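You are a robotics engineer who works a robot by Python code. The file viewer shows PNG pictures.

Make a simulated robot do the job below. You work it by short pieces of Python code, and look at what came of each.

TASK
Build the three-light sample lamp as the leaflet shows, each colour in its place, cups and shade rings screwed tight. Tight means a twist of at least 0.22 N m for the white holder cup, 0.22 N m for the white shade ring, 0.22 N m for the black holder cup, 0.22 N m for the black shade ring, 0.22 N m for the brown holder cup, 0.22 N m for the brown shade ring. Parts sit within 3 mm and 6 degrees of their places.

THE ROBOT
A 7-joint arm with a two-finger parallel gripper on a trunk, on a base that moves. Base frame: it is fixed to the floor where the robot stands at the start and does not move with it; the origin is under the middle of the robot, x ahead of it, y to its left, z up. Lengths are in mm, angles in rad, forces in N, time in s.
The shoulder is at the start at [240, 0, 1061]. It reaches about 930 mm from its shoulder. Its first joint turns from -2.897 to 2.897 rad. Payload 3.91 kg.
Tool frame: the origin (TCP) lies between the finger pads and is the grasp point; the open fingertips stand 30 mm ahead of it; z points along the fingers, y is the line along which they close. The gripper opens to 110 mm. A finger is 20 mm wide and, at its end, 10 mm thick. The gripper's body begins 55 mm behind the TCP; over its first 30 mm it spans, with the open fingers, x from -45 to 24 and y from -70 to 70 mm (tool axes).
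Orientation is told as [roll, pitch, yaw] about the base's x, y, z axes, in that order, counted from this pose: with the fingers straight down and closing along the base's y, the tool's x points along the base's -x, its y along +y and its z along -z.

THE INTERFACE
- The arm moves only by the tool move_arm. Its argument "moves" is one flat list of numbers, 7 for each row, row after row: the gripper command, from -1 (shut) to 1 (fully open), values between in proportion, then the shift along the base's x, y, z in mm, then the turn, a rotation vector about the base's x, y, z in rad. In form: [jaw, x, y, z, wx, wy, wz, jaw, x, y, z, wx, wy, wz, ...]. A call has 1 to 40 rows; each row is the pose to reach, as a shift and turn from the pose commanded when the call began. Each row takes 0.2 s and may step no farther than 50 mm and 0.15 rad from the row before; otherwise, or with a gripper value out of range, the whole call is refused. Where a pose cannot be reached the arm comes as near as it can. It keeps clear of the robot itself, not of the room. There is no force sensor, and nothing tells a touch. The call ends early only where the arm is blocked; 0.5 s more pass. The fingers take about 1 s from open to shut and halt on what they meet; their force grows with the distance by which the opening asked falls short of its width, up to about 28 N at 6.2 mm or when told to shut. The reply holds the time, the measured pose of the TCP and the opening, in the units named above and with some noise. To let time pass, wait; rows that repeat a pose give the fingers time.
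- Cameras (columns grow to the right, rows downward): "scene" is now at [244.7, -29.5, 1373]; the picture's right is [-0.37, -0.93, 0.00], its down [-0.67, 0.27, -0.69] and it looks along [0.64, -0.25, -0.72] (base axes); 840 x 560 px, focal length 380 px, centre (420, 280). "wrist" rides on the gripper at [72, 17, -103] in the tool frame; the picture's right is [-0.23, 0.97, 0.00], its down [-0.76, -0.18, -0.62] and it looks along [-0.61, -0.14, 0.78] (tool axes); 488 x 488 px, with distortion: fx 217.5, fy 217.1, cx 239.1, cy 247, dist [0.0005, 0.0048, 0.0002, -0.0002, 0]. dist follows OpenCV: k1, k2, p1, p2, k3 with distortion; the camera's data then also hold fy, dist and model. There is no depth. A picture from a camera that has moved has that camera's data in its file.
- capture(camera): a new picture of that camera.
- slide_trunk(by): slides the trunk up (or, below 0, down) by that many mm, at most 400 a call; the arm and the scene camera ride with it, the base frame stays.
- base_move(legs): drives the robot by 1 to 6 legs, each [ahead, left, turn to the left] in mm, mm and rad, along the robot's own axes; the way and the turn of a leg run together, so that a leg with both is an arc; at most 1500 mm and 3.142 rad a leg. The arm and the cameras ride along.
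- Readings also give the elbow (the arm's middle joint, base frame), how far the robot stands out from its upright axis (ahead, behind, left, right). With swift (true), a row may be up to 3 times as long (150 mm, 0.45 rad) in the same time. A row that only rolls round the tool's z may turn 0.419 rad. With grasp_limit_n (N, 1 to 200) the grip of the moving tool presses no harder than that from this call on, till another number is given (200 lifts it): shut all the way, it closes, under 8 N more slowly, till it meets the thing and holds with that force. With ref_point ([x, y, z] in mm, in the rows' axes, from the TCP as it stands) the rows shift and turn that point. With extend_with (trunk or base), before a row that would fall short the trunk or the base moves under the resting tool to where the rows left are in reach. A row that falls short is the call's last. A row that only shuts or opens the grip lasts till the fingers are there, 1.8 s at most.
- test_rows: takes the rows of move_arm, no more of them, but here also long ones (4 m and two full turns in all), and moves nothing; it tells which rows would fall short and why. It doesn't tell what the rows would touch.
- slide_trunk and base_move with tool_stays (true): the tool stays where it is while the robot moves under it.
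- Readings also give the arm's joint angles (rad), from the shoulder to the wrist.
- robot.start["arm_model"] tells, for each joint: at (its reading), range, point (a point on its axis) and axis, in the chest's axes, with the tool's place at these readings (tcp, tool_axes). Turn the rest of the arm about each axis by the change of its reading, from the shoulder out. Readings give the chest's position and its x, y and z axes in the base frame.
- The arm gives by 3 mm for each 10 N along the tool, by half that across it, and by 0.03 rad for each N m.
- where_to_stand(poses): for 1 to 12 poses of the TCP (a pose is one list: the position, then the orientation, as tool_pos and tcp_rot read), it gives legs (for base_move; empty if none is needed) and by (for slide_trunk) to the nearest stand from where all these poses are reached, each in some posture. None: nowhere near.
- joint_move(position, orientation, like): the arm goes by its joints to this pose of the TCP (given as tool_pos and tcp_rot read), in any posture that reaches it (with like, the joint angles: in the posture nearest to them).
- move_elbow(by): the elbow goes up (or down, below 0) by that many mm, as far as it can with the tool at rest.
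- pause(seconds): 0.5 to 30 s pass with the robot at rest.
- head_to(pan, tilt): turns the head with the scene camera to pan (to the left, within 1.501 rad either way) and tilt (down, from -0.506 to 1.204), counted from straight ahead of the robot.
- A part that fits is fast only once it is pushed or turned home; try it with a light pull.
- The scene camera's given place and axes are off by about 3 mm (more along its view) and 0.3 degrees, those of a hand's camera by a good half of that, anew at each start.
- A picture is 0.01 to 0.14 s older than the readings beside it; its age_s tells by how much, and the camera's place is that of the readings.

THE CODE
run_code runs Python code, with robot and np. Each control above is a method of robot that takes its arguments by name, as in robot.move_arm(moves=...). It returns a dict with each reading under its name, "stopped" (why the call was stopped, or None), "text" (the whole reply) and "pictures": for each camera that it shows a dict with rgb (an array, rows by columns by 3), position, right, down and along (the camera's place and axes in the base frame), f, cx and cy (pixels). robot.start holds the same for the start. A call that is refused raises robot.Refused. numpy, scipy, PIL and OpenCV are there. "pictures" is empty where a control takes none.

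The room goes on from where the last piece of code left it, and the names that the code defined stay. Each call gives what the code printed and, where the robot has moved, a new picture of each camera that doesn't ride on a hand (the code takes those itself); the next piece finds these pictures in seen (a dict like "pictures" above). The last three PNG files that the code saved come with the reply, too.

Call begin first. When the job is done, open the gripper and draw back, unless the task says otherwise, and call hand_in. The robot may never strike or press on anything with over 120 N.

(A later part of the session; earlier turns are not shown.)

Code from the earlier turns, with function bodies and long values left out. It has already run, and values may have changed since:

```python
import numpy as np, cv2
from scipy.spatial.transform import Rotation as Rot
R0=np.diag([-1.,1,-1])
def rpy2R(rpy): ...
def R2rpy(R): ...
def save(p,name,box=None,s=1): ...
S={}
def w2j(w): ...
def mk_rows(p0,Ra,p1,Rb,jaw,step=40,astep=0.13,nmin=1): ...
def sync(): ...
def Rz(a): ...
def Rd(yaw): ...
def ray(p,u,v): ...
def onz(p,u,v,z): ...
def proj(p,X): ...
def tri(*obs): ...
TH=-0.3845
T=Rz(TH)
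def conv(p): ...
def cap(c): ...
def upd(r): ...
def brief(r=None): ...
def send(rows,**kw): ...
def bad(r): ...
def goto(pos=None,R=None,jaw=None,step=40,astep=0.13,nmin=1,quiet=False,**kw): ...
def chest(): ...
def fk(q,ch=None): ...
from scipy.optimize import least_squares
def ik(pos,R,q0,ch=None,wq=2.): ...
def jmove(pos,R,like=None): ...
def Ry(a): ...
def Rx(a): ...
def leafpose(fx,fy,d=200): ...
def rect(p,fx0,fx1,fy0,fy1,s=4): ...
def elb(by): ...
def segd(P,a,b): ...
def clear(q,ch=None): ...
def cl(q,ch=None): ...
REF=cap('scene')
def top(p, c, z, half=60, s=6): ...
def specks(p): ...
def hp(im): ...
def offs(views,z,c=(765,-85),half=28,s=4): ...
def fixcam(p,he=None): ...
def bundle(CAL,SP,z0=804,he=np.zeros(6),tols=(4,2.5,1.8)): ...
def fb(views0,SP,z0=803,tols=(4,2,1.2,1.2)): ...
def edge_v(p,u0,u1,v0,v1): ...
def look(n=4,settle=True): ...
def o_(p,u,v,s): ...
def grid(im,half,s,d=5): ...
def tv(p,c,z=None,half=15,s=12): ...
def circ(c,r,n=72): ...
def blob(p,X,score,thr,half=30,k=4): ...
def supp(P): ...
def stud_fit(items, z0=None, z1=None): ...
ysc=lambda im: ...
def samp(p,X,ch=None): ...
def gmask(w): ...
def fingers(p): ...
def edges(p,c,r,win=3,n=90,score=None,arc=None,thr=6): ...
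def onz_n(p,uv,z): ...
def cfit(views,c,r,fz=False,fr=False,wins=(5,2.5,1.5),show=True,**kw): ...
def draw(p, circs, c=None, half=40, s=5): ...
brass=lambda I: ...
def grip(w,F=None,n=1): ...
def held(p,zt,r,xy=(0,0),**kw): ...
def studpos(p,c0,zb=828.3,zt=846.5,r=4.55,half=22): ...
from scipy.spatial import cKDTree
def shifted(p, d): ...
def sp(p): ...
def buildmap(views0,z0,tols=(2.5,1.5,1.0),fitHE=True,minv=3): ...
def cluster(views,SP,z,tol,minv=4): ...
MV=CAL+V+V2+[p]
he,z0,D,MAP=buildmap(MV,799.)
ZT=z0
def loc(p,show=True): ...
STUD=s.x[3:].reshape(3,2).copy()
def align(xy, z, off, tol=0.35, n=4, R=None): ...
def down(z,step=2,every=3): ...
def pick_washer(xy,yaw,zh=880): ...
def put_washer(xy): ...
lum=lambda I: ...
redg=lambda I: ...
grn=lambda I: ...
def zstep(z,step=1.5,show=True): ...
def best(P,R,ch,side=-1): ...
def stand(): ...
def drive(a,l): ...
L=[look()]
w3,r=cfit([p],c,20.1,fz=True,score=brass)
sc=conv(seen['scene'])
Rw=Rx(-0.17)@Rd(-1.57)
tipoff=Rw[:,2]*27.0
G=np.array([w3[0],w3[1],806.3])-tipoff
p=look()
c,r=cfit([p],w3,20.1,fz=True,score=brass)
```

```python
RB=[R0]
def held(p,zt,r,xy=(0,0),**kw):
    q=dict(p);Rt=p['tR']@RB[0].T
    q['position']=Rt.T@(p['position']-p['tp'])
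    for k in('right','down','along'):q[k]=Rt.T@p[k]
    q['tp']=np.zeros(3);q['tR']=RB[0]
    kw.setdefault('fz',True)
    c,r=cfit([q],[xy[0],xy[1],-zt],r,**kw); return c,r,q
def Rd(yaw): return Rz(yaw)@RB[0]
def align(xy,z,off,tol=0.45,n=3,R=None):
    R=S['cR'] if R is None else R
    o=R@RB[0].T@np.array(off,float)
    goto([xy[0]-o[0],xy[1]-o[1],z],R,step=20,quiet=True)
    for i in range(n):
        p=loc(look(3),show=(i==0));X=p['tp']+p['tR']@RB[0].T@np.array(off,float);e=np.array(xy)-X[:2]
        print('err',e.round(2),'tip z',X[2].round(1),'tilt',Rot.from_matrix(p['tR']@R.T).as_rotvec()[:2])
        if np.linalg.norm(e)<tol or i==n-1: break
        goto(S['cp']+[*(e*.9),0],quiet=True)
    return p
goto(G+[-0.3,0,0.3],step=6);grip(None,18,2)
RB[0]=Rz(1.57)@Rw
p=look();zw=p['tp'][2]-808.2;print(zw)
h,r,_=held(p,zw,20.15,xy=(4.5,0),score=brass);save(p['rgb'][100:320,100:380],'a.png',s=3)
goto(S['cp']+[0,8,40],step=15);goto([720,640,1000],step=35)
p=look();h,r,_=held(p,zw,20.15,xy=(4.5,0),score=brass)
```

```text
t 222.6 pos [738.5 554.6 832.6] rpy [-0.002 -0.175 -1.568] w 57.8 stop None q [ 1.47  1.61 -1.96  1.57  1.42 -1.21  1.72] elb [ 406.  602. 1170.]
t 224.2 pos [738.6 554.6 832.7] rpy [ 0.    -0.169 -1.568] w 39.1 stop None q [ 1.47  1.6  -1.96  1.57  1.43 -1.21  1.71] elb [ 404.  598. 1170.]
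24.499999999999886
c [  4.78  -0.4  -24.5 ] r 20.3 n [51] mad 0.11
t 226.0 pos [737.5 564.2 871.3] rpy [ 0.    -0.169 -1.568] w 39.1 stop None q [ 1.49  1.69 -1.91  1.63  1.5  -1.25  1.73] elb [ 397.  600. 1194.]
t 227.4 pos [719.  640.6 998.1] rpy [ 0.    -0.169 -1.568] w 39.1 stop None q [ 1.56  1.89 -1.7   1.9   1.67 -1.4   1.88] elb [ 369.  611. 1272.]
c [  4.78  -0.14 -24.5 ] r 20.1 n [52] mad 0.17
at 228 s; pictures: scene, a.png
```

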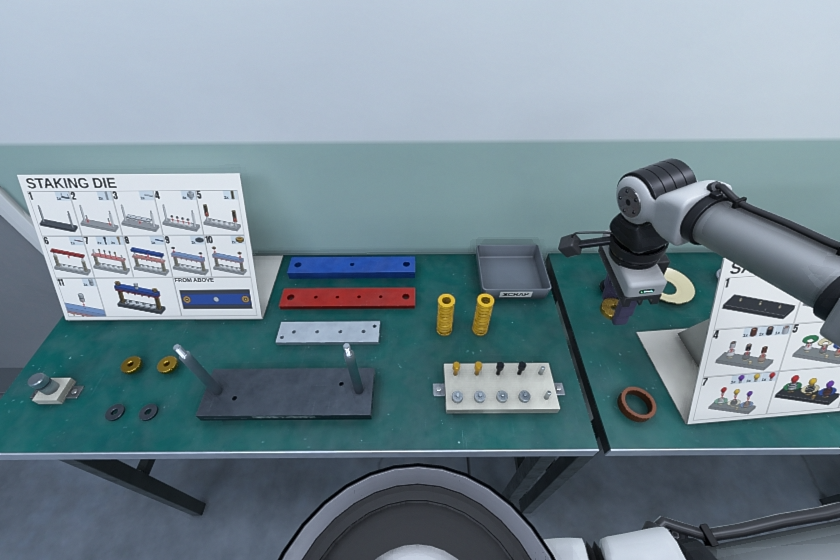

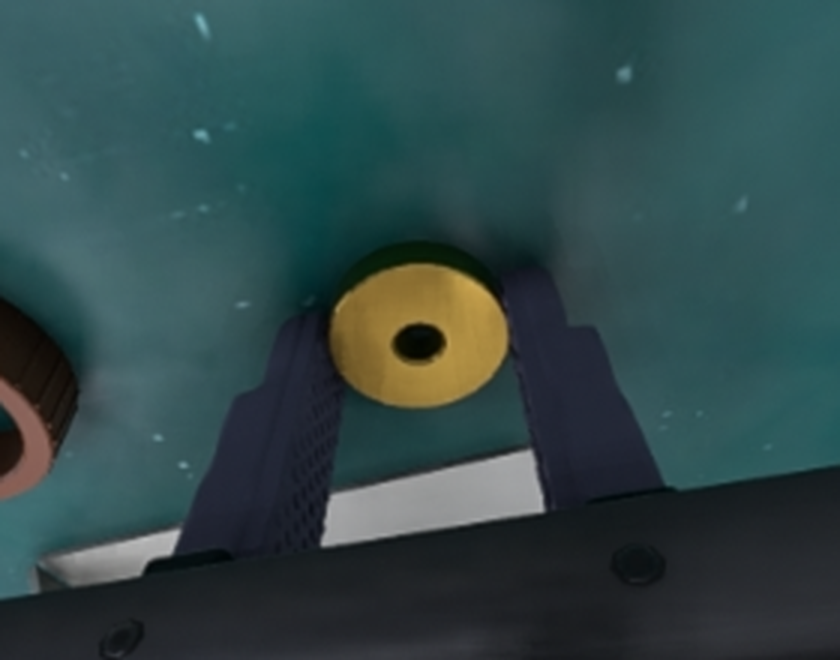

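```python
goto([660,680,1130],Rd(-1.0));elb(100)
drive(88,60)
goto([800,-120,1060],Rd(0.3))
goto([900,0,950],Rd(0.8));elb(150);print(cl(S['q']))
def coarse(p,rng=14):
    s_=np.array(sp(p));XY=onz_n(p,s_[:,:2],ZT)[:,:2];d=(MAP[None]-XY[:,None]).reshape(-1,2);d=d[np.abs(d).max(1)<rng]
    t=cKDTree(d);n=np.array([len(x) for x in t.query_ball_point(d,1.0)]);k=n.argmax();return d[t.query_ball_point(d[k],1.0)].mean(0),n[k]
p=look();print(coarse(p));save(p['rgb'][:320],'a.png',s=2)
```

```text
t 229.4 pos [ 659.5  680.3 1129.2] rpy [-0.003 -0.171 -0.997] w 39.1 stop None q [ 1.78  1.87 -1.27  2.08  1.82 -1.64  1.34] elb [ 294.  618. 1280.]
t 230.0 pos [ 659.2  680.4 1129.4] rpy [-0.003 -0.173 -0.999] w 39.1 stop None q [ 1.8   1.93 -1.3   2.08  1.85 -1.58  1.33] elb [ 291.  622. 1298.]
stand (array([90.394, 56.534]), 0.006500000000000006) None
t 237.7 pos [ 660.1 -209.2 1129.2] rpy [-0.004 -0.17  -0.986] w 39.1 stop None q [ 1.8   1.93 -1.3   2.08  1.85 -1.58  1.33] elb [ 293. -274. 1299.]
t 240.4 pos [ 800.6 -120.3 1060.2] rpy [-0.004 -0.17   0.297] w 39.1 stop None q [ 1.37  1.73 -1.42  1.87  1.73 -1.5   0.23] elb [ 442. -279. 1217.]
t 241.8 pos [901.4  -0.2 950.1] rpy [-0.003 -0.173  0.802] w 39.1 stop None q [ 0.97  1.55 -1.58  1.61  1.57 -1.39 -0.16] elb [ 570. -212. 1156.]
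t 243.2 pos [901.5   0.3 950.2] rpy [-0.004 -0.174  0.801] w 39.1 stop None q [ 0.82  2.04 -2.12  1.61  2.14 -0.9  -0.31] elb [ 581. -162. 1313.]
{'upper': 319, 'fore': 122, 'wrist': 85, 'cam': 112, 'body': 62}
(array([-0.1  , -0.352]), np.int64(4))
at 244 s; pictures: scene, a.png
```

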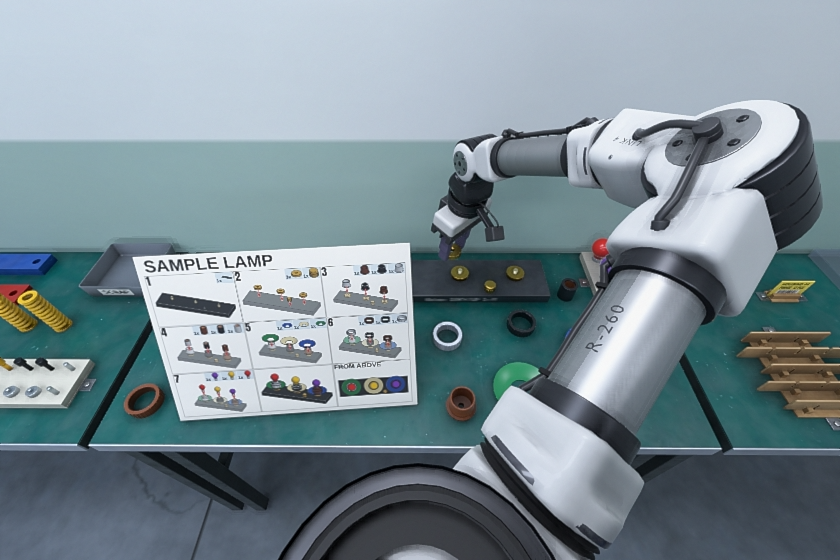

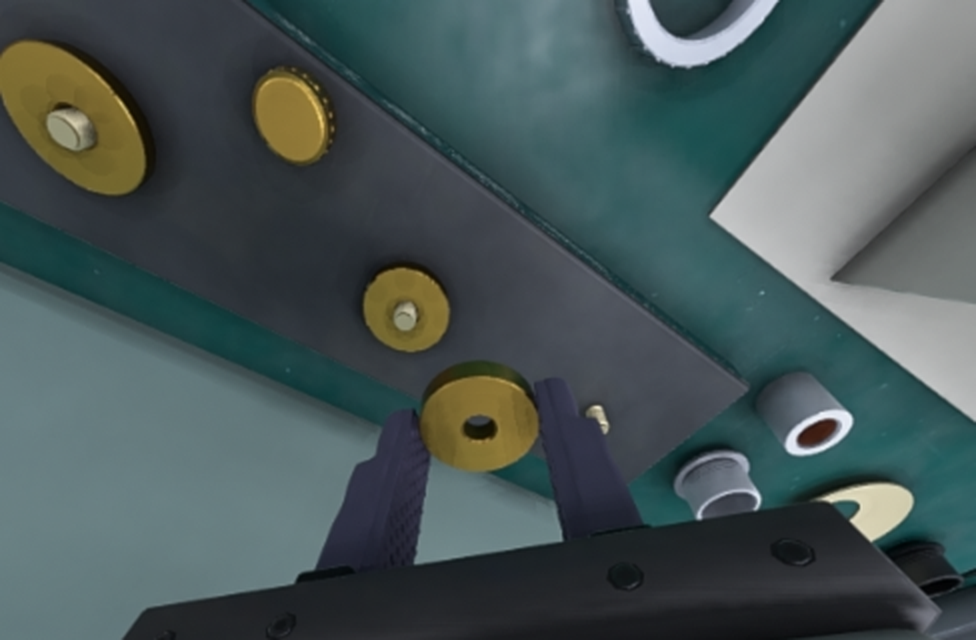

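```python
for i in(1,2): cfit([p],[*STUD[i],836.3],20.15,fz=True,score=brass)
def studpos(p,c0,zb=828.1,zt=846.3,r=4.84,half=22):
    b=blob(p,[*c0,(zb+zt)/2],lambda im:im[...,0],lambda sc:np.median(sc)+25,half=half);hh=supp(b)
    f=lambda c:supp(proj(p,np.vstack([circ([*c,zb],r),circ([*c,zt-1],r),circ([*c,zt],r-1)])))-hh
    s=least_squares(f,np.array(c0,float),loss='soft_l1',f_scale=.3);print('stud',s.x,'rms',s.fun.std().round(2));return s.x
fw=Rz(0.8)@np.array([1,0,0])
goto(np.array([*STUD[0],895])+fw*22,Rd(0.8));print(cl(S['q']))
p=look();h,r,_=held(p,zw,20.15,xy=(4.5,0),score=brass);c=studpos(p,STUD[0],half=16);print('stud rel cmd',c-p['tp'][:2]+S['cp'][:2],STUD[0]);loc(p)
save(p['rgb'][:320],'a.png',s=2.5)
```

```text
c [923.36 -21.85 836.3 ] r 20.14 n [90] mad 0.11
c [ 924.41 -147.4   836.3 ] r 20.11 n [76] mad 0.1
t 245.5 pos [939.  118.  896.9] rpy [-0.004 -0.174  0.801] w 39.1 stop None q [ 0.59  1.8  -2.03  1.45  1.88 -0.98 -0.06] elb [ 644. -114. 1233.]
{'upper': 224, 'fore': 63, 'wrist': 77, 'cam': 73, 'body': 114}
c [  4.56  -0.22 -24.5 ] r 20.37 n [51] mad 0.09
stud [922.132 103.4  ] rms 0.24
stud rel cmd [921.211 103.227] [922.04  102.062]
loc: too few 0
at 246 s; pictures: scene, a.png
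```

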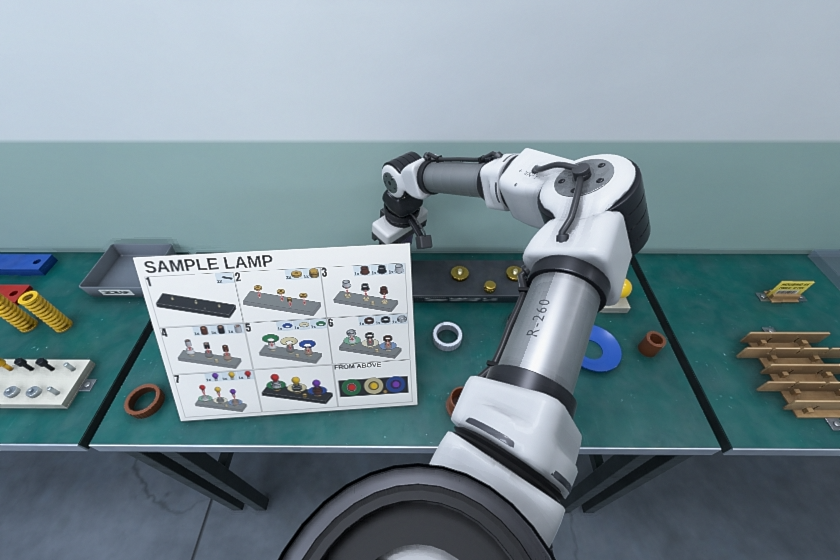

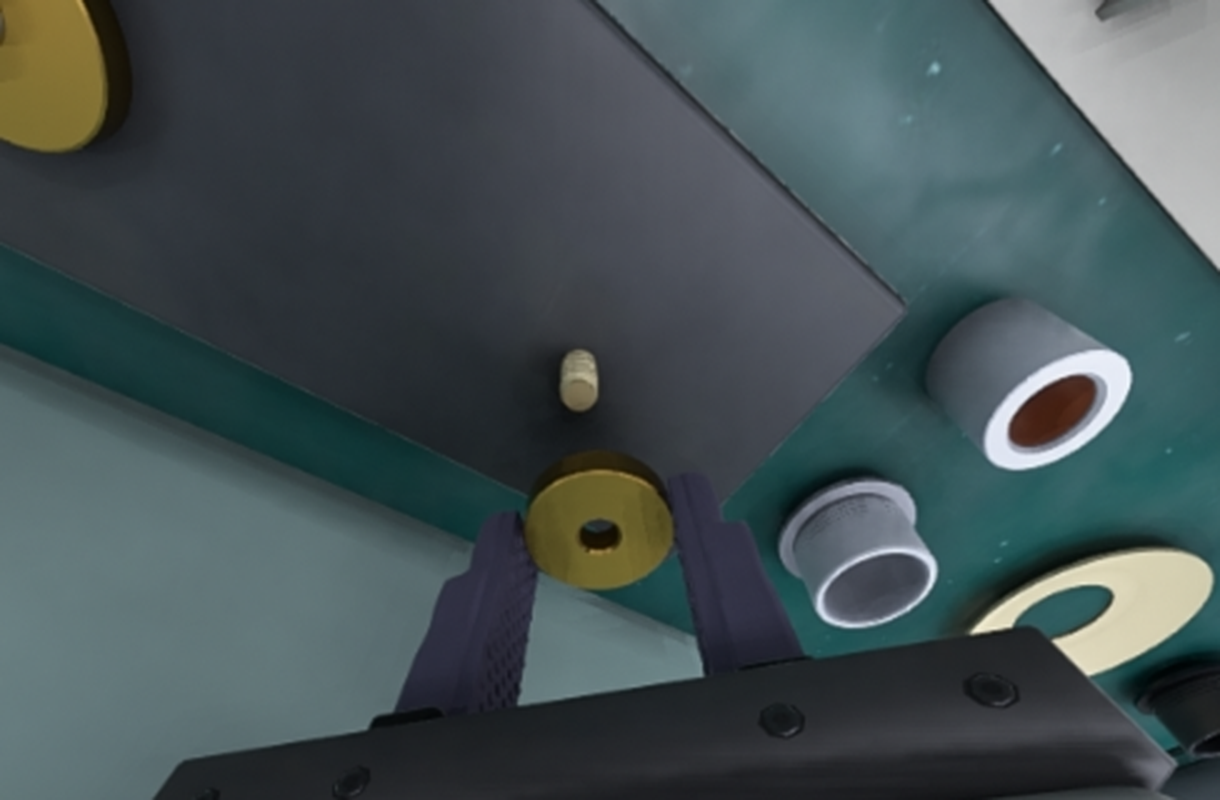

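```python
def rebias(n=8,dz=6):
    p0=S['cp'].copy();ds=[];rs=[]
    for i in range(n):
        goto(p0+[0,0,dz*(1-i%2)],quiet=True);upd(robot.pause(seconds=0.5));ds.append(S['pos']-S['cp']);rs.append(Rot.from_matrix(S['R']@S['cR'].T).as_rotvec())
    b=np.mean(ds,0);rb=np.mean(rs,0);print('bias',b.round(2),'sd',np.std(ds,0).round(2),rb);S['cp']=S['cp']+b;S['cR']=Rot.from_rotvec(rb).as_matrix()@S['cR']
def look(n=4,settle=True,wc=0.75):
    if settle: upd(robot.pause(seconds=0.5))
    ps=[cap('wrist') for i in range(n)]
    p=dict(ps[-1]); p['rgb']=np.mean([x['rgb'].astype(np.float32) for x in ps],0).round().astype(np.uint8)
    p['tp_read']=S['pos'].copy();p['cp']=S['cp'].copy()
    tp=S['pos'].copy(); dd=S['cp']-tp
    if np.abs(dd).max()<2.6: tp+=wc*dd
    p['tp']=tp;p['tR']=S['R'].copy();p['w']=S['w']
    p['raw']=(p['position'].copy(),np.stack([p['right'],p['down'],p['along']],1))
    return fixcam(p)
rebias()
goto(np.array([*STUD[0],892])+fw*20,Rd(0.8))
p=look();c=studpos(p,STUD[0],half=14);pL=p
cL=(c+STUD[0])/2
o=Rz(0.8)@np.array([4.65,-0.2,0])
goto([cL[0]-o[0],cL[1]-o[1],882.5],step=10)
ok=down(873,step=2,every=2)
p=look();h2,_,_=held(p,zw,20.15,xy=(4.5,0),score=brass);save(p['rgb'][100:320,100:380],'a.png',s=3)
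```

```text
bias [ 1.02 -0.25  0.09] sd [0.53 0.78 0.58] [ 0.    -0.003  0.   ]
t 255.7 pos [935.3 116.3 892.3] rpy [ 0.001 -0.168  0.801] w 39.1 stop None q [ 0.59  1.81 -2.04  1.46  1.91 -0.98 -0.07] elb [ 645. -111. 1234.]
stud [921.839 102.529] rms 0.29
t 257.2 pos [918.7  98.7 882.2] rpy [ 0.001 -0.168  0.801] w 39.1 stop None q [ 0.65  1.82 -2.05  1.53  1.87 -0.95 -0.05] elb [ 634. -126. 1233.]
z 878.5 lag [ 0.4 -0.6  0.3] rpy [ 0.001 -0.168  0.801] w 39.1
z 874.5 lag [1.1 0.4 0.7] rpy [ 0.001 -0.171  0.803] w 39.1
z 873 lag [0.6 0.5 1.9] rpy [ 0.001 -0.173  0.803] w 39.1
c [  4.56  -0.3  -24.5 ] r 20.37 n [51] mad 0.09
at 260 s; pictures: scene, a.png
```

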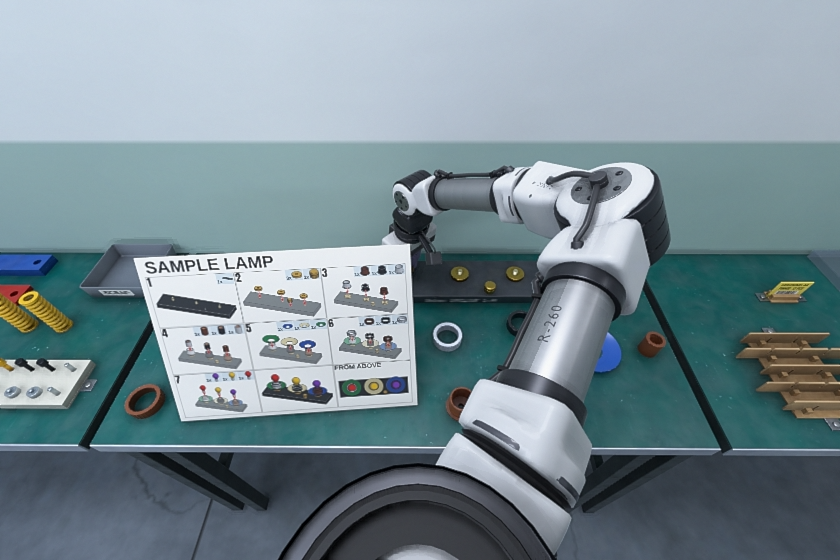

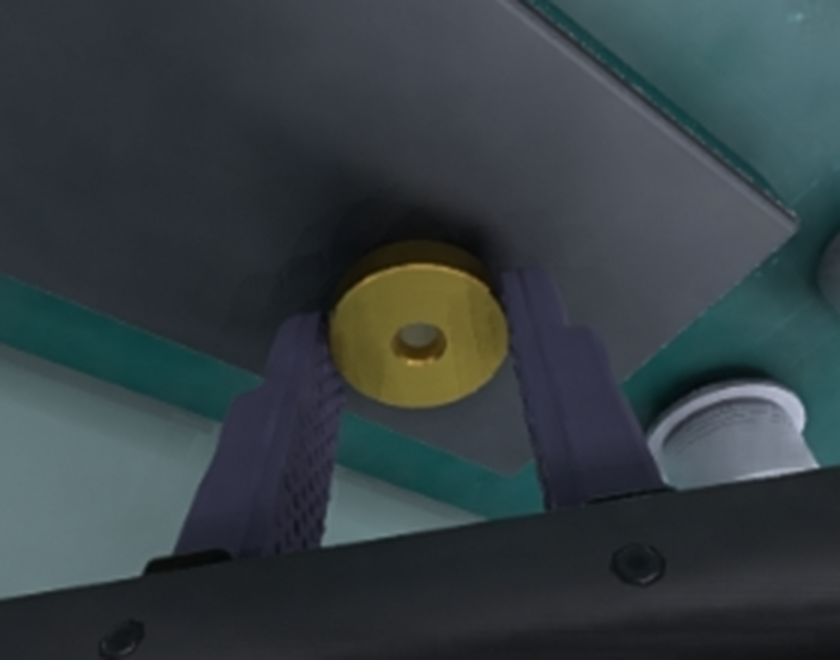

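```python
ok=down(861.5,step=2,every=2)
p=look();h2,_,_=held(p,zw,20.15,xy=(4.5,0),score=brass);save(p['rgb'][100:320,100:380],'a.png',s=3)
if ok:
    grip(52,n=2);goto([*S['cp'][:2],895],step=15)
    RB[0]=R0
    goto([*STUD[0],895],Rd(0.4))
    pL2=look();cfit([pL2],[*STUD[0],836.3],20.15,fz=True,score=brass);save(pL2['rgb'][:320],'b.png',s=2);print(cl(S['q']))
```

```text
z 869.0 lag [ 0.5  0.4 -0.1] rpy [ 0.001 -0.168  0.801] w 39.1
z 865.0 lag [ 0.9  0.5 -0.6] rpy [ 0.001 -0.168  0.801] w 39.1
z 861.5 lag [0.7 0.7 0.4] rpy [ 0.002 -0.172  0.8  ] w 39.1
c [  4.56  -0.35 -24.5 ] r 20.41 n [51] mad 0.09
t 263.3 pos [919.3  98.4 861.2] rpy [ 0.002 -0.17   0.798] w 52.0 stop None q [ 0.64  1.77 -2.08  1.52  1.84 -0.92 -0.04] elb [ 641. -127. 1223.]
t 264.3 pos [918.4  99.6 894. ] rpy [ 0.002 -0.17   0.801] w 52.0 stop None q [ 0.65  1.82 -2.04  1.54  1.88 -0.95 -0.05] elb [ 632. -130. 1243.]
t 265.6 pos [921.8 100.9 894.6] rpy [ 0.003 -0.001  0.397] w 52.0 stop None q [ 0.53  1.86 -2.12  1.41  1.98 -1.1   0.31] elb [ 652.  -89. 1247.]
c [922.18 102.75 836.3 ] r 20.18 n [90] mad 0.1
{'upper': 218, 'fore': 70, 'wrist': 83, 'cam': 50, 'body': 126}
at 266 s; pictures: scene, a.png, b.png
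```

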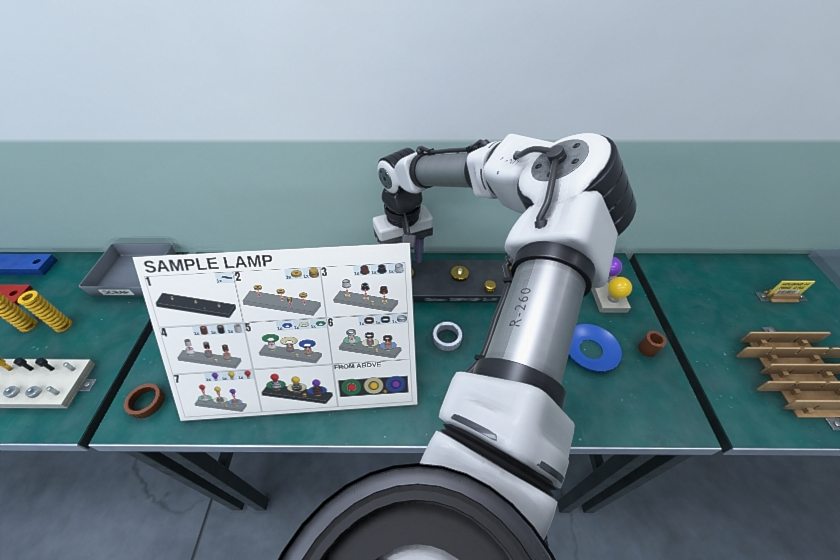

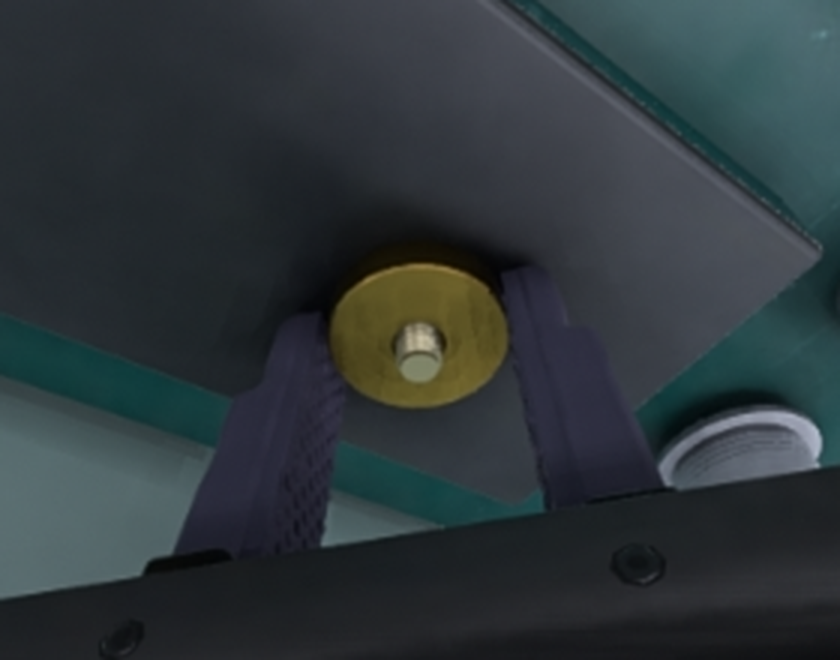

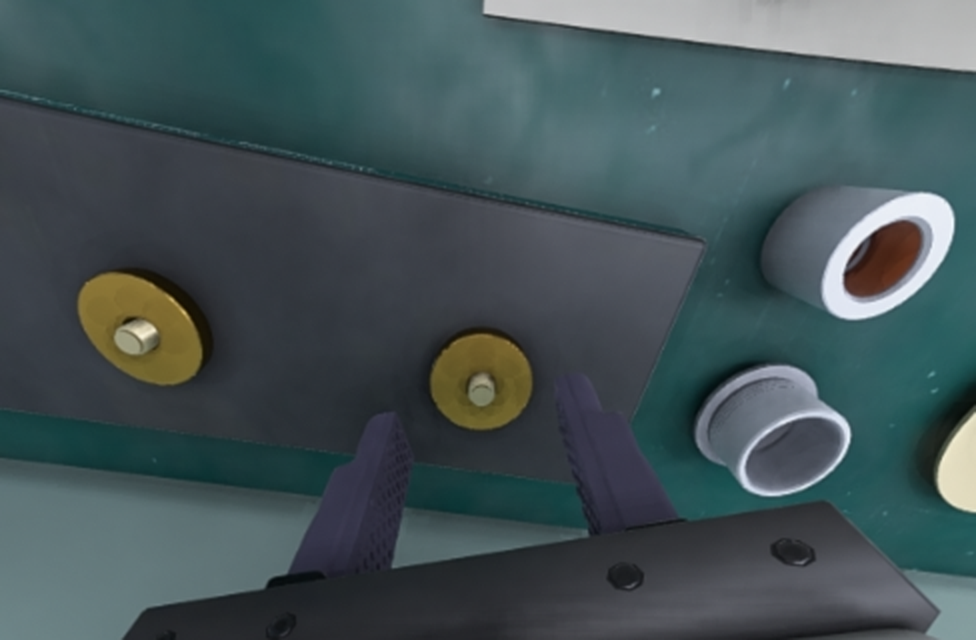

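```python
def hi():
    if S['q'][2]>-2.3 and S['q'][1]<2.1: upd(robot.move_elbow(by=120))
def sgo(pos,R=None,piece=60,minc=8,**kw):
    p0=S['cp'].copy();Ra=S['cR'];p1=np.array(pos,float);Rb=Ra if R is None else R
    rv=Rot.from_matrix(Rb@Ra.T).as_rotvec();n=int(max(1,np.ceil(np.linalg.norm(p1-p0)/piece),np.ceil(np.linalg.norm(rv)/0.7)))
    worst=999
    for i in range(1,n+1):
        hi();P=p0+(p1-p0)*i/n;Rr=Rot.from_rotvec(rv*i/n).as_matrix()@Ra
        q,e=ik(P,Rr,S['q']);c=cl(q)
        assert e<2 and min(c.values())>minc,(P,e,c,q)
        r=goto(P,Rr,quiet=True,**kw);assert not bad(r)
        worst=min(worst,min(cl(S['q']).values()))
    brief();print('  clear',cl(S['q']),'worst',worst)
sgo([925,170,900],Rd(0.8));A=[look()]
sgo([930,238,900],Rd(0.8));A.append(look())
sgo([930,238,900],Rd(0.0));A.append(look())
save(np.vstack([np.hstack([A[0]['rgb'][:300],A[1]['rgb'][:300]]),np.hstack([A[2]['rgb'][:300],A[2]['rgb'][:300]*0])]),'a.png',s=1.8)
```

```text
t 269.1 pos [925.6 170.1 900.5] rpy [0.005 0.    0.795] w 52.0 stop None q [ 0.34  1.92 -2.25  1.35  2.14 -1.05 -0.05] elb [ 668.  -25. 1266.]
  clear {'upper': 193, 'fore': 76, 'wrist': 92, 'cam': 62, 'body': 112} worst 56
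t 271.9 pos [930.1 237.9 899.4] rpy [0.005 0.002 0.803] w 52.0 stop None q [ 0.14  1.93 -2.37  1.25  2.27 -1.03 -0.05] elb [ 677.   40. 1273.]
  clear {'upper': 171, 'fore': 85, 'wrist': 102, 'cam': 72, 'body': 121} worst 67
t 276.3 pos [930.  237.6 899.6] rpy [0.003 0.003 0.   ] w 52.0 stop None q [ 0.13  1.94 -2.38  1.25  2.29 -1.02  0.74] elb [ 679.   40. 1275.]
  clear {'upper': 172, 'fore': 84, 'wrist': 101, 'cam': 66, 'body': 152} worst 63
at 277 s; pictures: scene, a.png
```

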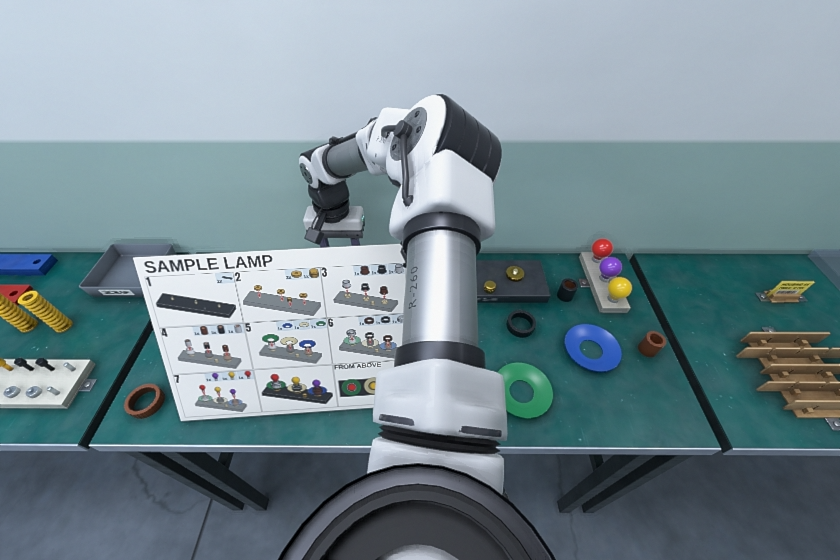

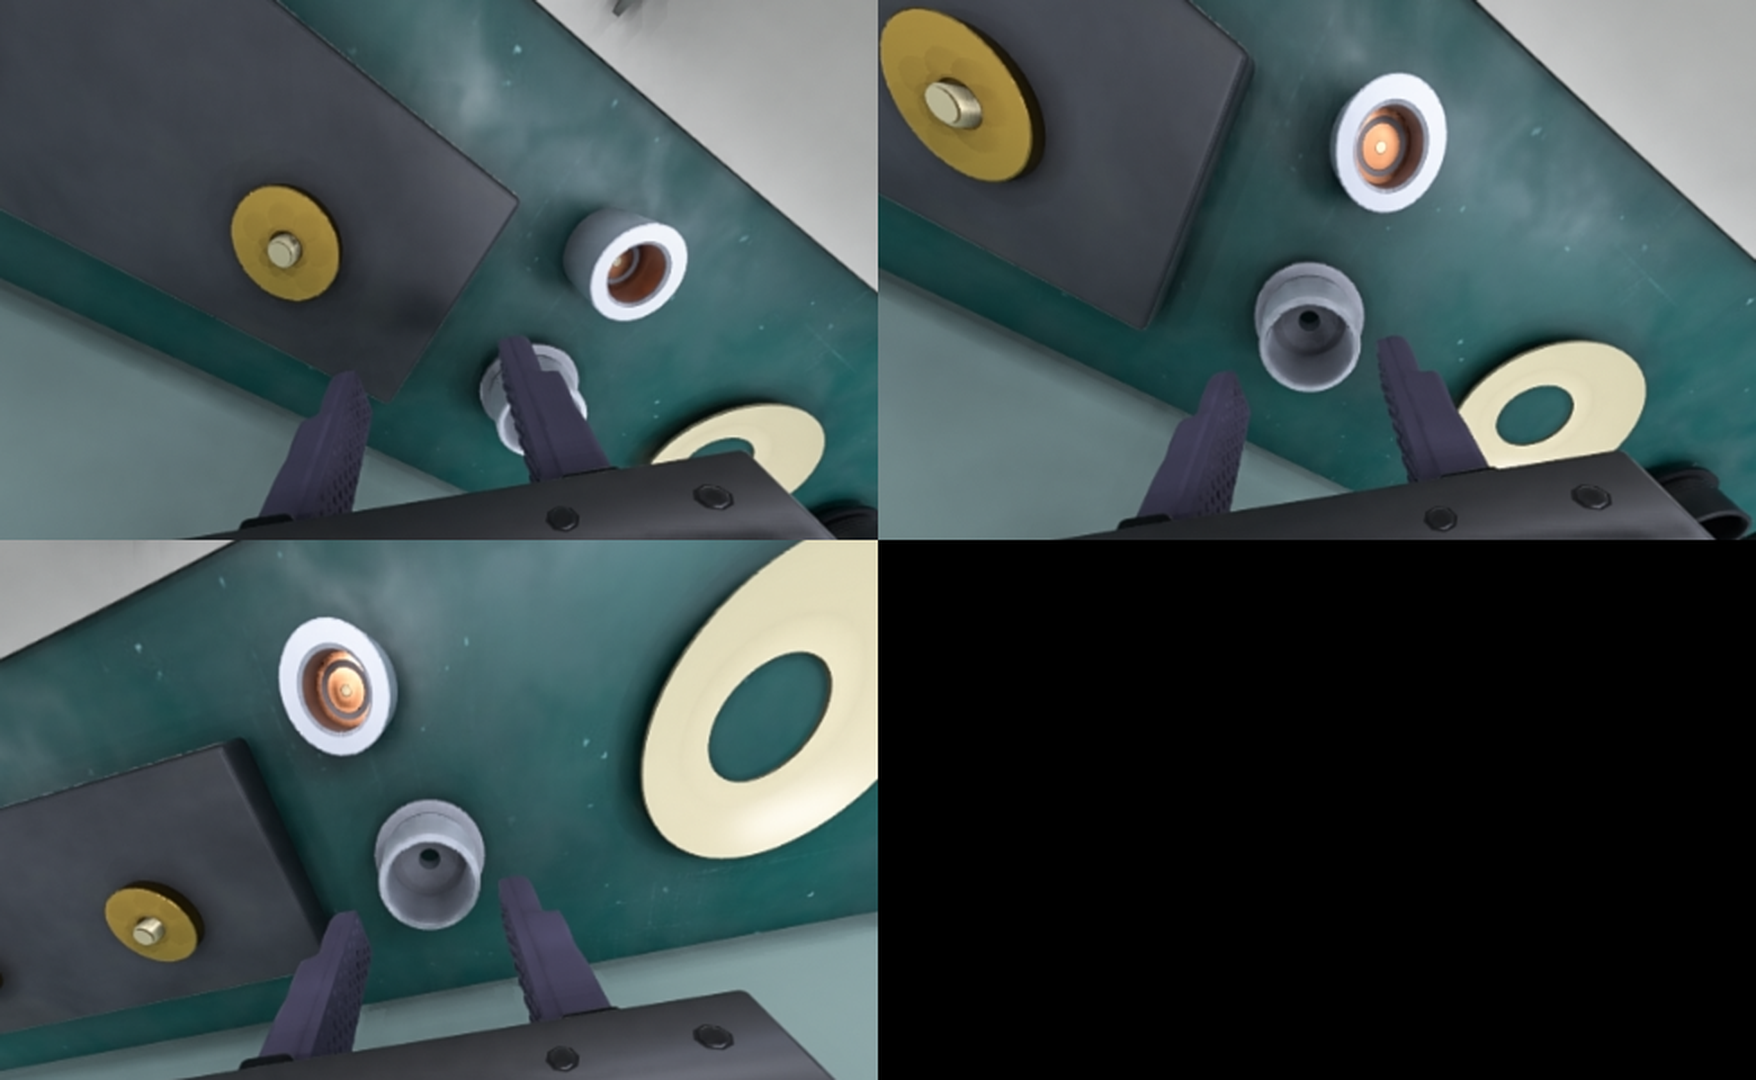

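```python
def raw(p):
    return p
MV2=MV+A+[pL,pL2]
he,z0,D,MAP=buildmap(MV2,ZT);print(D[-5:].round(1));HE=he.copy();ZT=z0
AL=[loc(v) for v in A];pL2l=loc(pL2)
for v in AL+[pL2l]: cfit([v],[*STUD[0],836.3],20.15,fz=True,score=brass)
print('cup');c0=onz(AL[2],430/1.8,341/1.8,843.7)
def cupfit(views,c0,fz=True,sc=None):
    c,r=cfit(views,c0,21.6,fz=fz,fr=True,score=sc or (lambda I:I[...,0]),arc=(1.5,3.2),wins=(3,2))
    c2,r2=cfit(views,c,19.0,fz=fz,score=lambda I:-I[...,0],wins=(1.3,1.2));return c2,c
wc,_=cupfit([AL[1],AL[2],pL2l],c0,fz=False)
print('socket');c0=tri(o_(AL[0],639,270,1.8),o_(AL[2],334,146,1.8))[0];print(c0)
ws,wsr=cfit(AL+[pL2l],c0,18,score=lambda I:I[...,0],wins=(3,2,1.5));ws2,wsr2=cfit(AL+[pL2l],ws,11.5,score=lambda I:-I[...,2],wins=(2,1.5))
print('cream');cs,csr=cfit([AL[1],AL[2]],[908,386,813.2],54.1,fz=True,score=lambda I:I[...,0],wins=(6,3,1.5))
save(np.vstack([np.hstack([draw(v,[(wc,21.6),(wc,19.0),([*wc[:2],810],26.9),([*wc[:2],810],5)],half=50,s=5) for v in (AL[1],AL[2],pL2l)]),np.hstack([draw(v,[(ws,wsr),(ws2,wsr2),([*ws[:2],ZT],wsr)],half=50,s=5) for v in AL])]),'a.png')
```

```text
174 784 [ -0.096   1.206   0.681   0.327   0.09   -1.541 799.9  ] 0.119
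147 683 [ -0.024   1.327   0.745   1.174  -0.233  -1.304 799.766] 0.096
133 629 [  0.019   1.315   0.856   1.359  -0.361  -1.435 799.727] 0.088
[30, 40, 32, 40, 32, 29, 28, 36, 33, 47, 18, 24, 17, 24, 30, 18, 15, 23, 24, 16, 21, 24, 28]
[[-0.2  0.1  0.1 -1.1 -0.5  2.2]
 [-0.8  0.  -0.4  0.   0.7  0.3]
 [ 0.3  0.5 -0.3 -0.8  0.2 -2. ]
 [-0.1 -0.1  0.5  0.2  0.2  0.7]
 [-0.  -0.6  0.4  0.  -0.2 -0.6]]
loc n 24 d [-0.24  0.13  0.12 -1.09 -0.47  2.2 ] mad 0.08
loc n 16 d [-0.77  0.   -0.37  0.03  0.7   0.29] mad 0.07
loc n 20 d [ 0.31  0.48 -0.27 -0.43  0.18 -1.8 ] mad 0.06
loc n 28 d [-0.04 -0.57  0.41  0.04 -0.17 -0.62] mad 0.08
c [922.63 102.13 836.3 ] r 20.2 n [90] mad 0.1
c [922.5  101.79 836.3 ] r 20.08 n [74] mad 0.08
c [922.23 101.57 836.3 ] r 20.19 n [90] mad 0.1
c [922.38 102.27 836.3 ] r 20.23 n [90] mad 0.1
cup
c [928.9  238.14 843.77] r 21.6 n [47, 47, 47] mad 0.11
c [928.75 238.37 843.59] r 18.93 n [90, 89, 90] mad 0.2
socket
[854.896 222.935 839.726]
c [856.57 223.   841.51] r 17.99 n [90, 90, 90, 90] mad 0.1
c [856.62 223.01 840.13] r 11.09 n [90, 90, 90, 90] mad 0.07
cream
c [907.5  390.68 813.2 ] r 54.38 n [39, 55] mad 0.1
at 277 s; pictures: a.png
```

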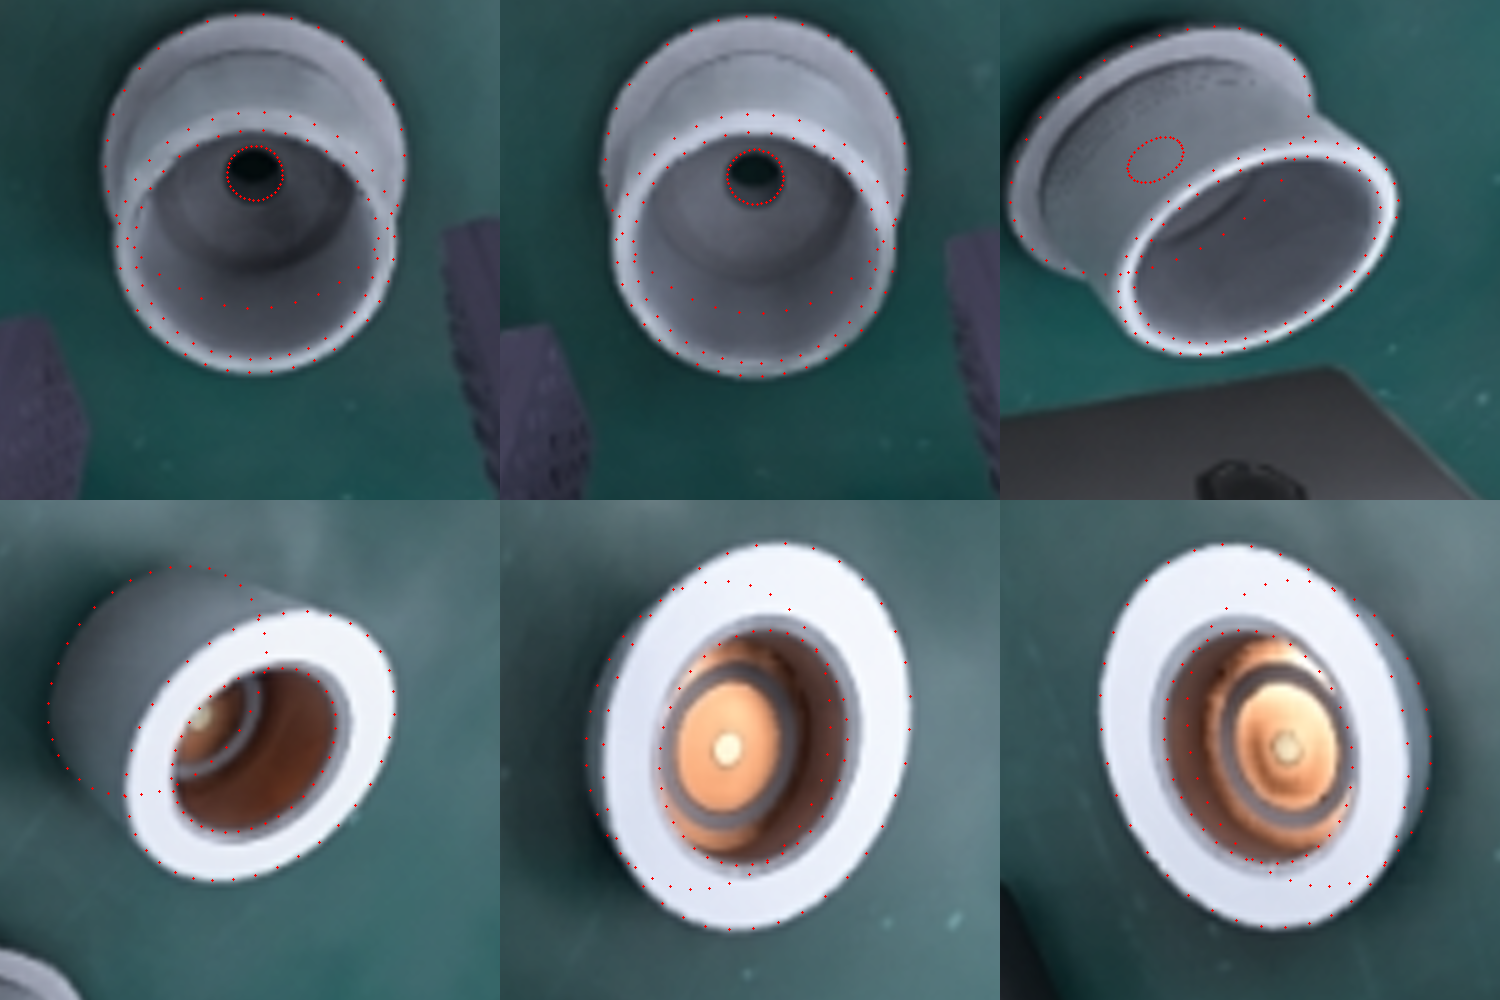

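```python
STUD[0]=[922.25,102.2]
sgo([*wc[:2],895],Rd(0.8),jaw=w2j(62))
p=loc(look());c,_=cupfit([p],wc);assert np.linalg.norm(c[:2]-wc[:2])<1.5
sgo([*wc[:2],849.5],step=15)
grip(None,12,2)
p=loc(look());zc=p['tp'][2]-843.7;print(zc)
def heldcup(p,zc,sc=lambda I:I[...,0]):
    h,r,q=held(p,zc,18.95,score=lambda I:-sc(I),wins=(1.5,1.2))
    h2,r2,q=held(p,zc+33.7,26.9,score=sc,arc=(0,1.2),fr=True,wins=(2,1.5));return h,h2,q
h,h2,q=heldcup(p,zc);print(p['tR'].T@(wc-p['tp']))
save(draw(q,[(h,18.95),(h,21.6),(h2,26.9)],half=70,s=5),'a.png')
```

```text
t 280.3 pos [929.6 238.7 893.5] rpy [0.005 0.002 0.799] w 61.6 stop None q [ 0.2   1.86 -2.23  1.24  2.12 -1.09  0.01] elb [ 683.   21. 1252.]
  clear {'upper': 155, 'fore': 75, 'wrist': 101, 'cam': 73, 'body': 123} worst 64
loc n 13 d [ 0.3   0.24 -0.19  1.   -0.3  -0.09] mad 0.08
c [928.89 238.2  843.59] r 21.6 n [47] mad 0.1
c [928.71 238.42 843.59] r 18.86 n [90] mad 0.22
t 283.0 pos [929.1 237.6 849.7] rpy [0.005 0.002 0.799] w 61.6 stop None q [ 0.08  1.88 -2.48  1.21  2.33 -0.93 -0.08] elb [ 685.   54. 1249.]
  clear {'upper': 144, 'fore': 54, 'wrist': 101, 'cam': 96, 'body': 146} worst 54
t 284.8 pos [929.3 236.9 849.9] rpy [0.005 0.001 0.798] w 43.3 stop None q [ 0.08  1.88 -2.48  1.21  2.33 -0.93 -0.08] elb [ 685.   54. 1249.]
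loc n 10 d [ 0.34 -0.21  0.02  0.48  1.31  2.64] mad 0.15
5.918113385443917
c [ 0.34 -0.12 -5.92] r 19.18 n [56] mad 0.07
c [  0.11  -0.3  -39.62] r 26.9 n [31] mad 0.12
[-0.098  0.717  6.029]
at 285 s; pictures: scene, a.png
```

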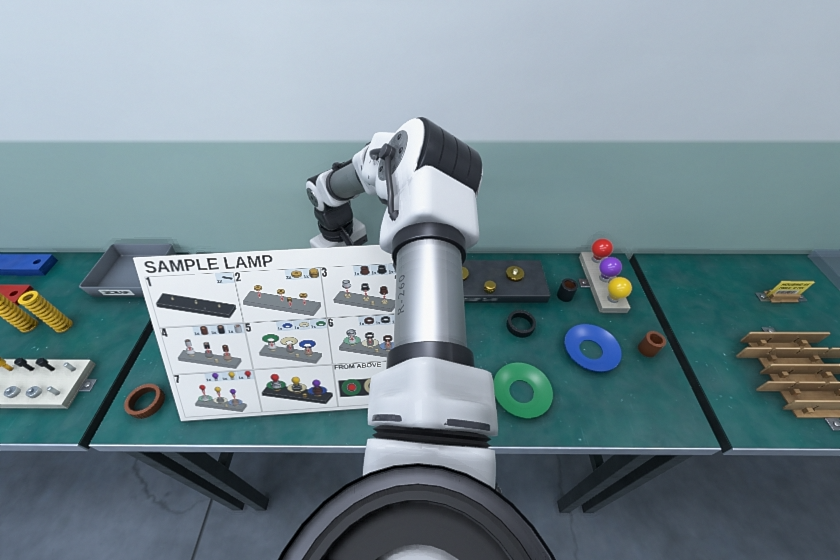

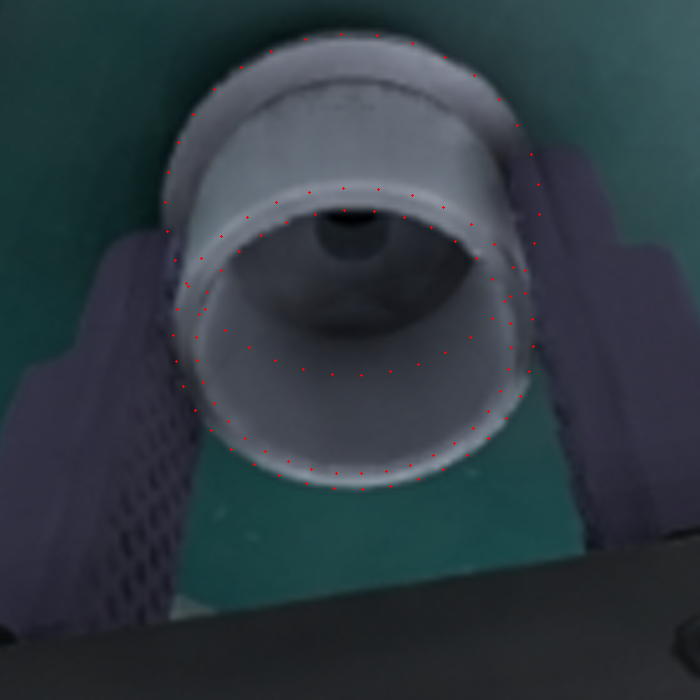

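```python
S['cR']=Rot.from_rotvec([0.004,0.002,0]).as_matrix()@S['cR']
sgo([*wc[:2],908],Rd(0.8),step=20)
sgo([*STUD[0],908],Rd(0.5))
p=look();h,h2,q=heldcup(p,zc)
offc=np.array([0.2,-0.1,-49.9])
p=align(STUD[0],899,offc)
ims=[]
for z in(896,894,892,890,888):
    p=zstep(z);ims.append(p['rgb'][150:280,180:300])
    if p['tp'][2]-z>1.5:break
save(np.hstack(ims),'a.png',s=3)
```

```text
t 286.3 pos [928.7 238.  906.6] rpy [-0.002  0.004  0.796] w 43.3 stop None q [ 0.19  1.9  -2.25  1.25  2.15 -1.09  0.01] elb [ 682.   23. 1260.]
  clear {'upper': 165, 'fore': 84, 'wrist': 100, 'cam': 66, 'body': 116} worst 66
t 289.9 pos [922.6 103.3 907.6] rpy [ 0.002 -0.003  0.501] w 43.3 stop None q [ 0.46  1.97 -2.27  1.42  2.17 -1.01  0.14] elb [ 654.  -64. 1286.]
  clear {'upper': 231, 'fore': 82, 'wrist': 84, 'cam': 45, 'body': 115} worst 45
c [-0.46  0.1  -5.92] r 18.49 n [64] mad 0.08
c [ -0.29  -0.19 -39.62] r 26.9 n [31] mad 0.16
loc n 16 d [-0.01  0.06  0.11  0.76  0.54  0.88] mad 0.08
err [-0.22 -0.17] tip z 849.0 tilt [ 0.002 -0.002]
cmd 896 read lag [-0.5 -0.4 -0. ] seen lag [-0.  -0.3  0. ] rpy [ 0.    -0.003  0.501] w 43.3 
cmd 894 read lag [ 1.   0.3 -0.6] seen lag [0.1 0.2 0.1] rpy [ 0.004 -0.003  0.5  ] w 43.2 
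cmd 892 read lag [1.  0.4 1.3] seen lag [-0.1  0.3  2. ] rpy [ 0.    -0.003  0.501] w 43.2
at 296 s; pictures: scene, a.png
```

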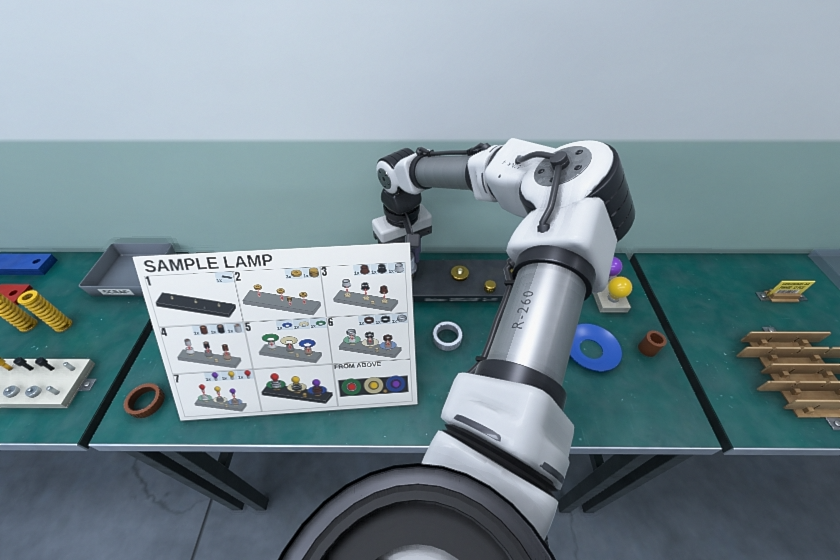

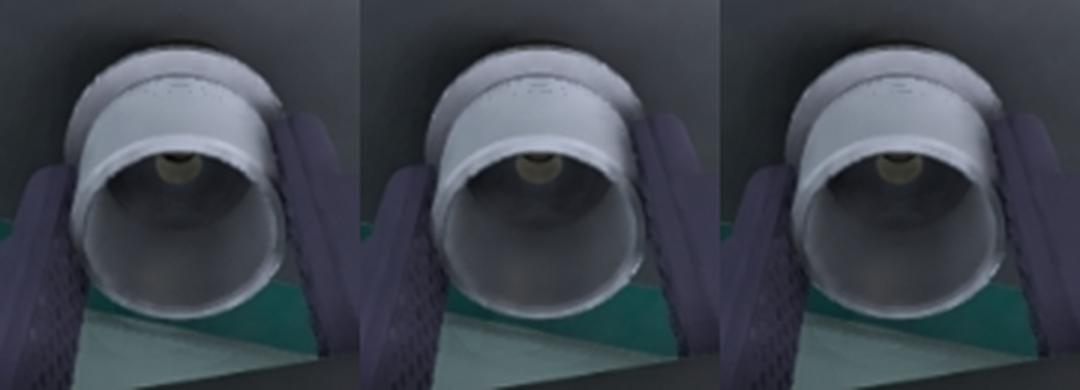

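```python
def yaw_of(R): 
    M=R@RB[0].T;return np.arctan2(M[1,0],M[0,0])
def turn(dy,dz=0,astep=0.14,see=True,off=None,**kw):
    p0=S['cp'].copy();Ra=S['cR'];n=int(np.ceil(abs(dy)/astep));rows=[]
    o=np.zeros(3) if off is None else Ra@RB[0].T@np.array([off[0],off[1],0])
    for i in range(1,n+1):
        a=dy*i/n;d=o-Rz(a)@o+[0,0,dz*i/n];rows.append([S['jaw'],*d,0,0,a])
    r=send(rows,**kw);S['cp']=p0+d;S['cR']=Rz(dy)@Ra
    if bad(r): print('!!',r['text'])
    return state(see)
def state(see=True):
    p=look(3) if see else None
    e=Rot.from_matrix(S['R']@S['cR'].T).as_rotvec()
    s='yaw %.2f cmd z %.1f read z %.1f lag %s rotlag %s w %.1f'%(yaw_of(S['cR']),S['cp'][2],S['pos'][2],(S['pos']-S['cp']).round(1),(e*1e3).round(0),S['w'])
    if see:
        p['tp']=S['pos'].copy();p['tp'][:2]+=.7*(S['cp']-S['pos'])[:2];p0=p['tp'].copy();p=loc(p,False)
        if np.any(p['tp']!=p0): s+=' seen %s yawlag %.0f'%(p['tp'].round(1),1e3*Rot.from_matrix(p['tR']@S['cR'].T).as_rotvec()[2])
    print(s);return p
ims=[]
for i in range(3):
    p=turn(-0.8,-0.15);ims.append(p['rgb'][150:280,180:300])
save(np.hstack(ims),'a.png',s=3)
```

```text
yaw -0.30 cmd z 891.9 read z 893.1 lag [1.  0.4 1.2] rotlag [-1. -2.  3.] w 43.2 seen [922.2 102.6 893.3] yawlag 3
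yaw -1.10 cmd z 891.7 read z 892.9 lag [1.  0.4 1.2] rotlag [0. 0. 2.] w 43.2 seen [922.6 102.7 893.5] yawlag 4
yaw -1.90 cmd z 891.6 read z 892.2 lag [ 0.2 -0.1  0.6] rotlag [ 0.  1. -4.] w 43.2 seen [922.4 102.6 892.5] yawlag -5
at 302 s; pictures: scene, a.png
```

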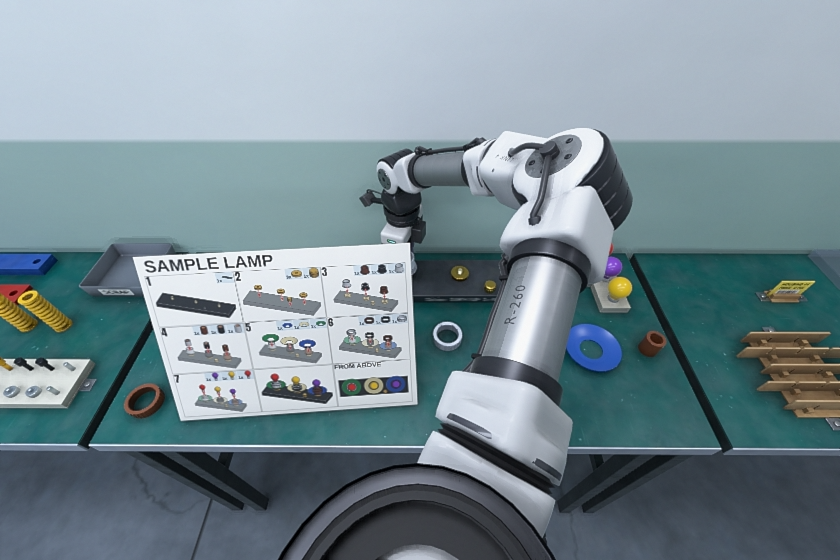

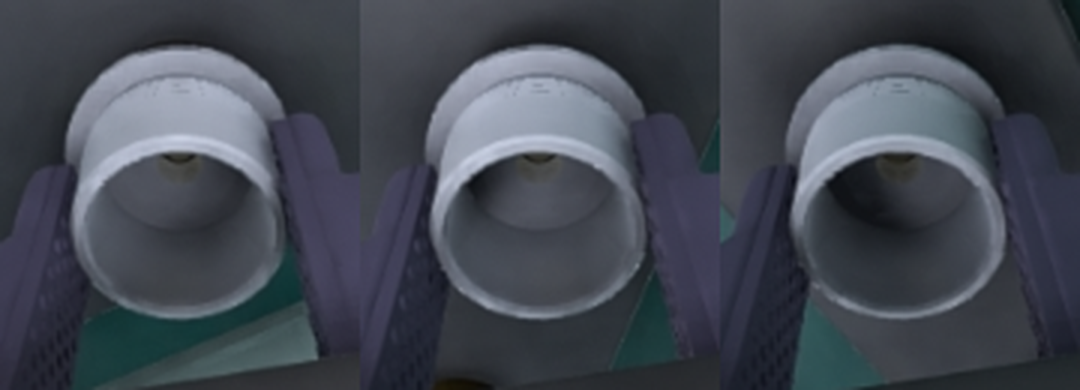

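```python
goto([*S['cp'][:2],894.5],quiet=True);state()
goto([*S['cp'][:2],892.7],quiet=True);state()
```

```text
yaw -1.90 cmd z 894.5 read z 892.2 lag [ 0.2 -0.1 -2.3] rotlag [ 0.  1. -4.] w 43.2 seen [922.4 102.3 894. ] yawlag -8
yaw -1.90 cmd z 892.7 read z 892.2 lag [ 0.2 -0.1 -0.5] rotlag [ 0.  1. -4.] w 43.2 seen [923.1 102.7 893.4] yawlag -3
at 303 s; pictures: scene
```

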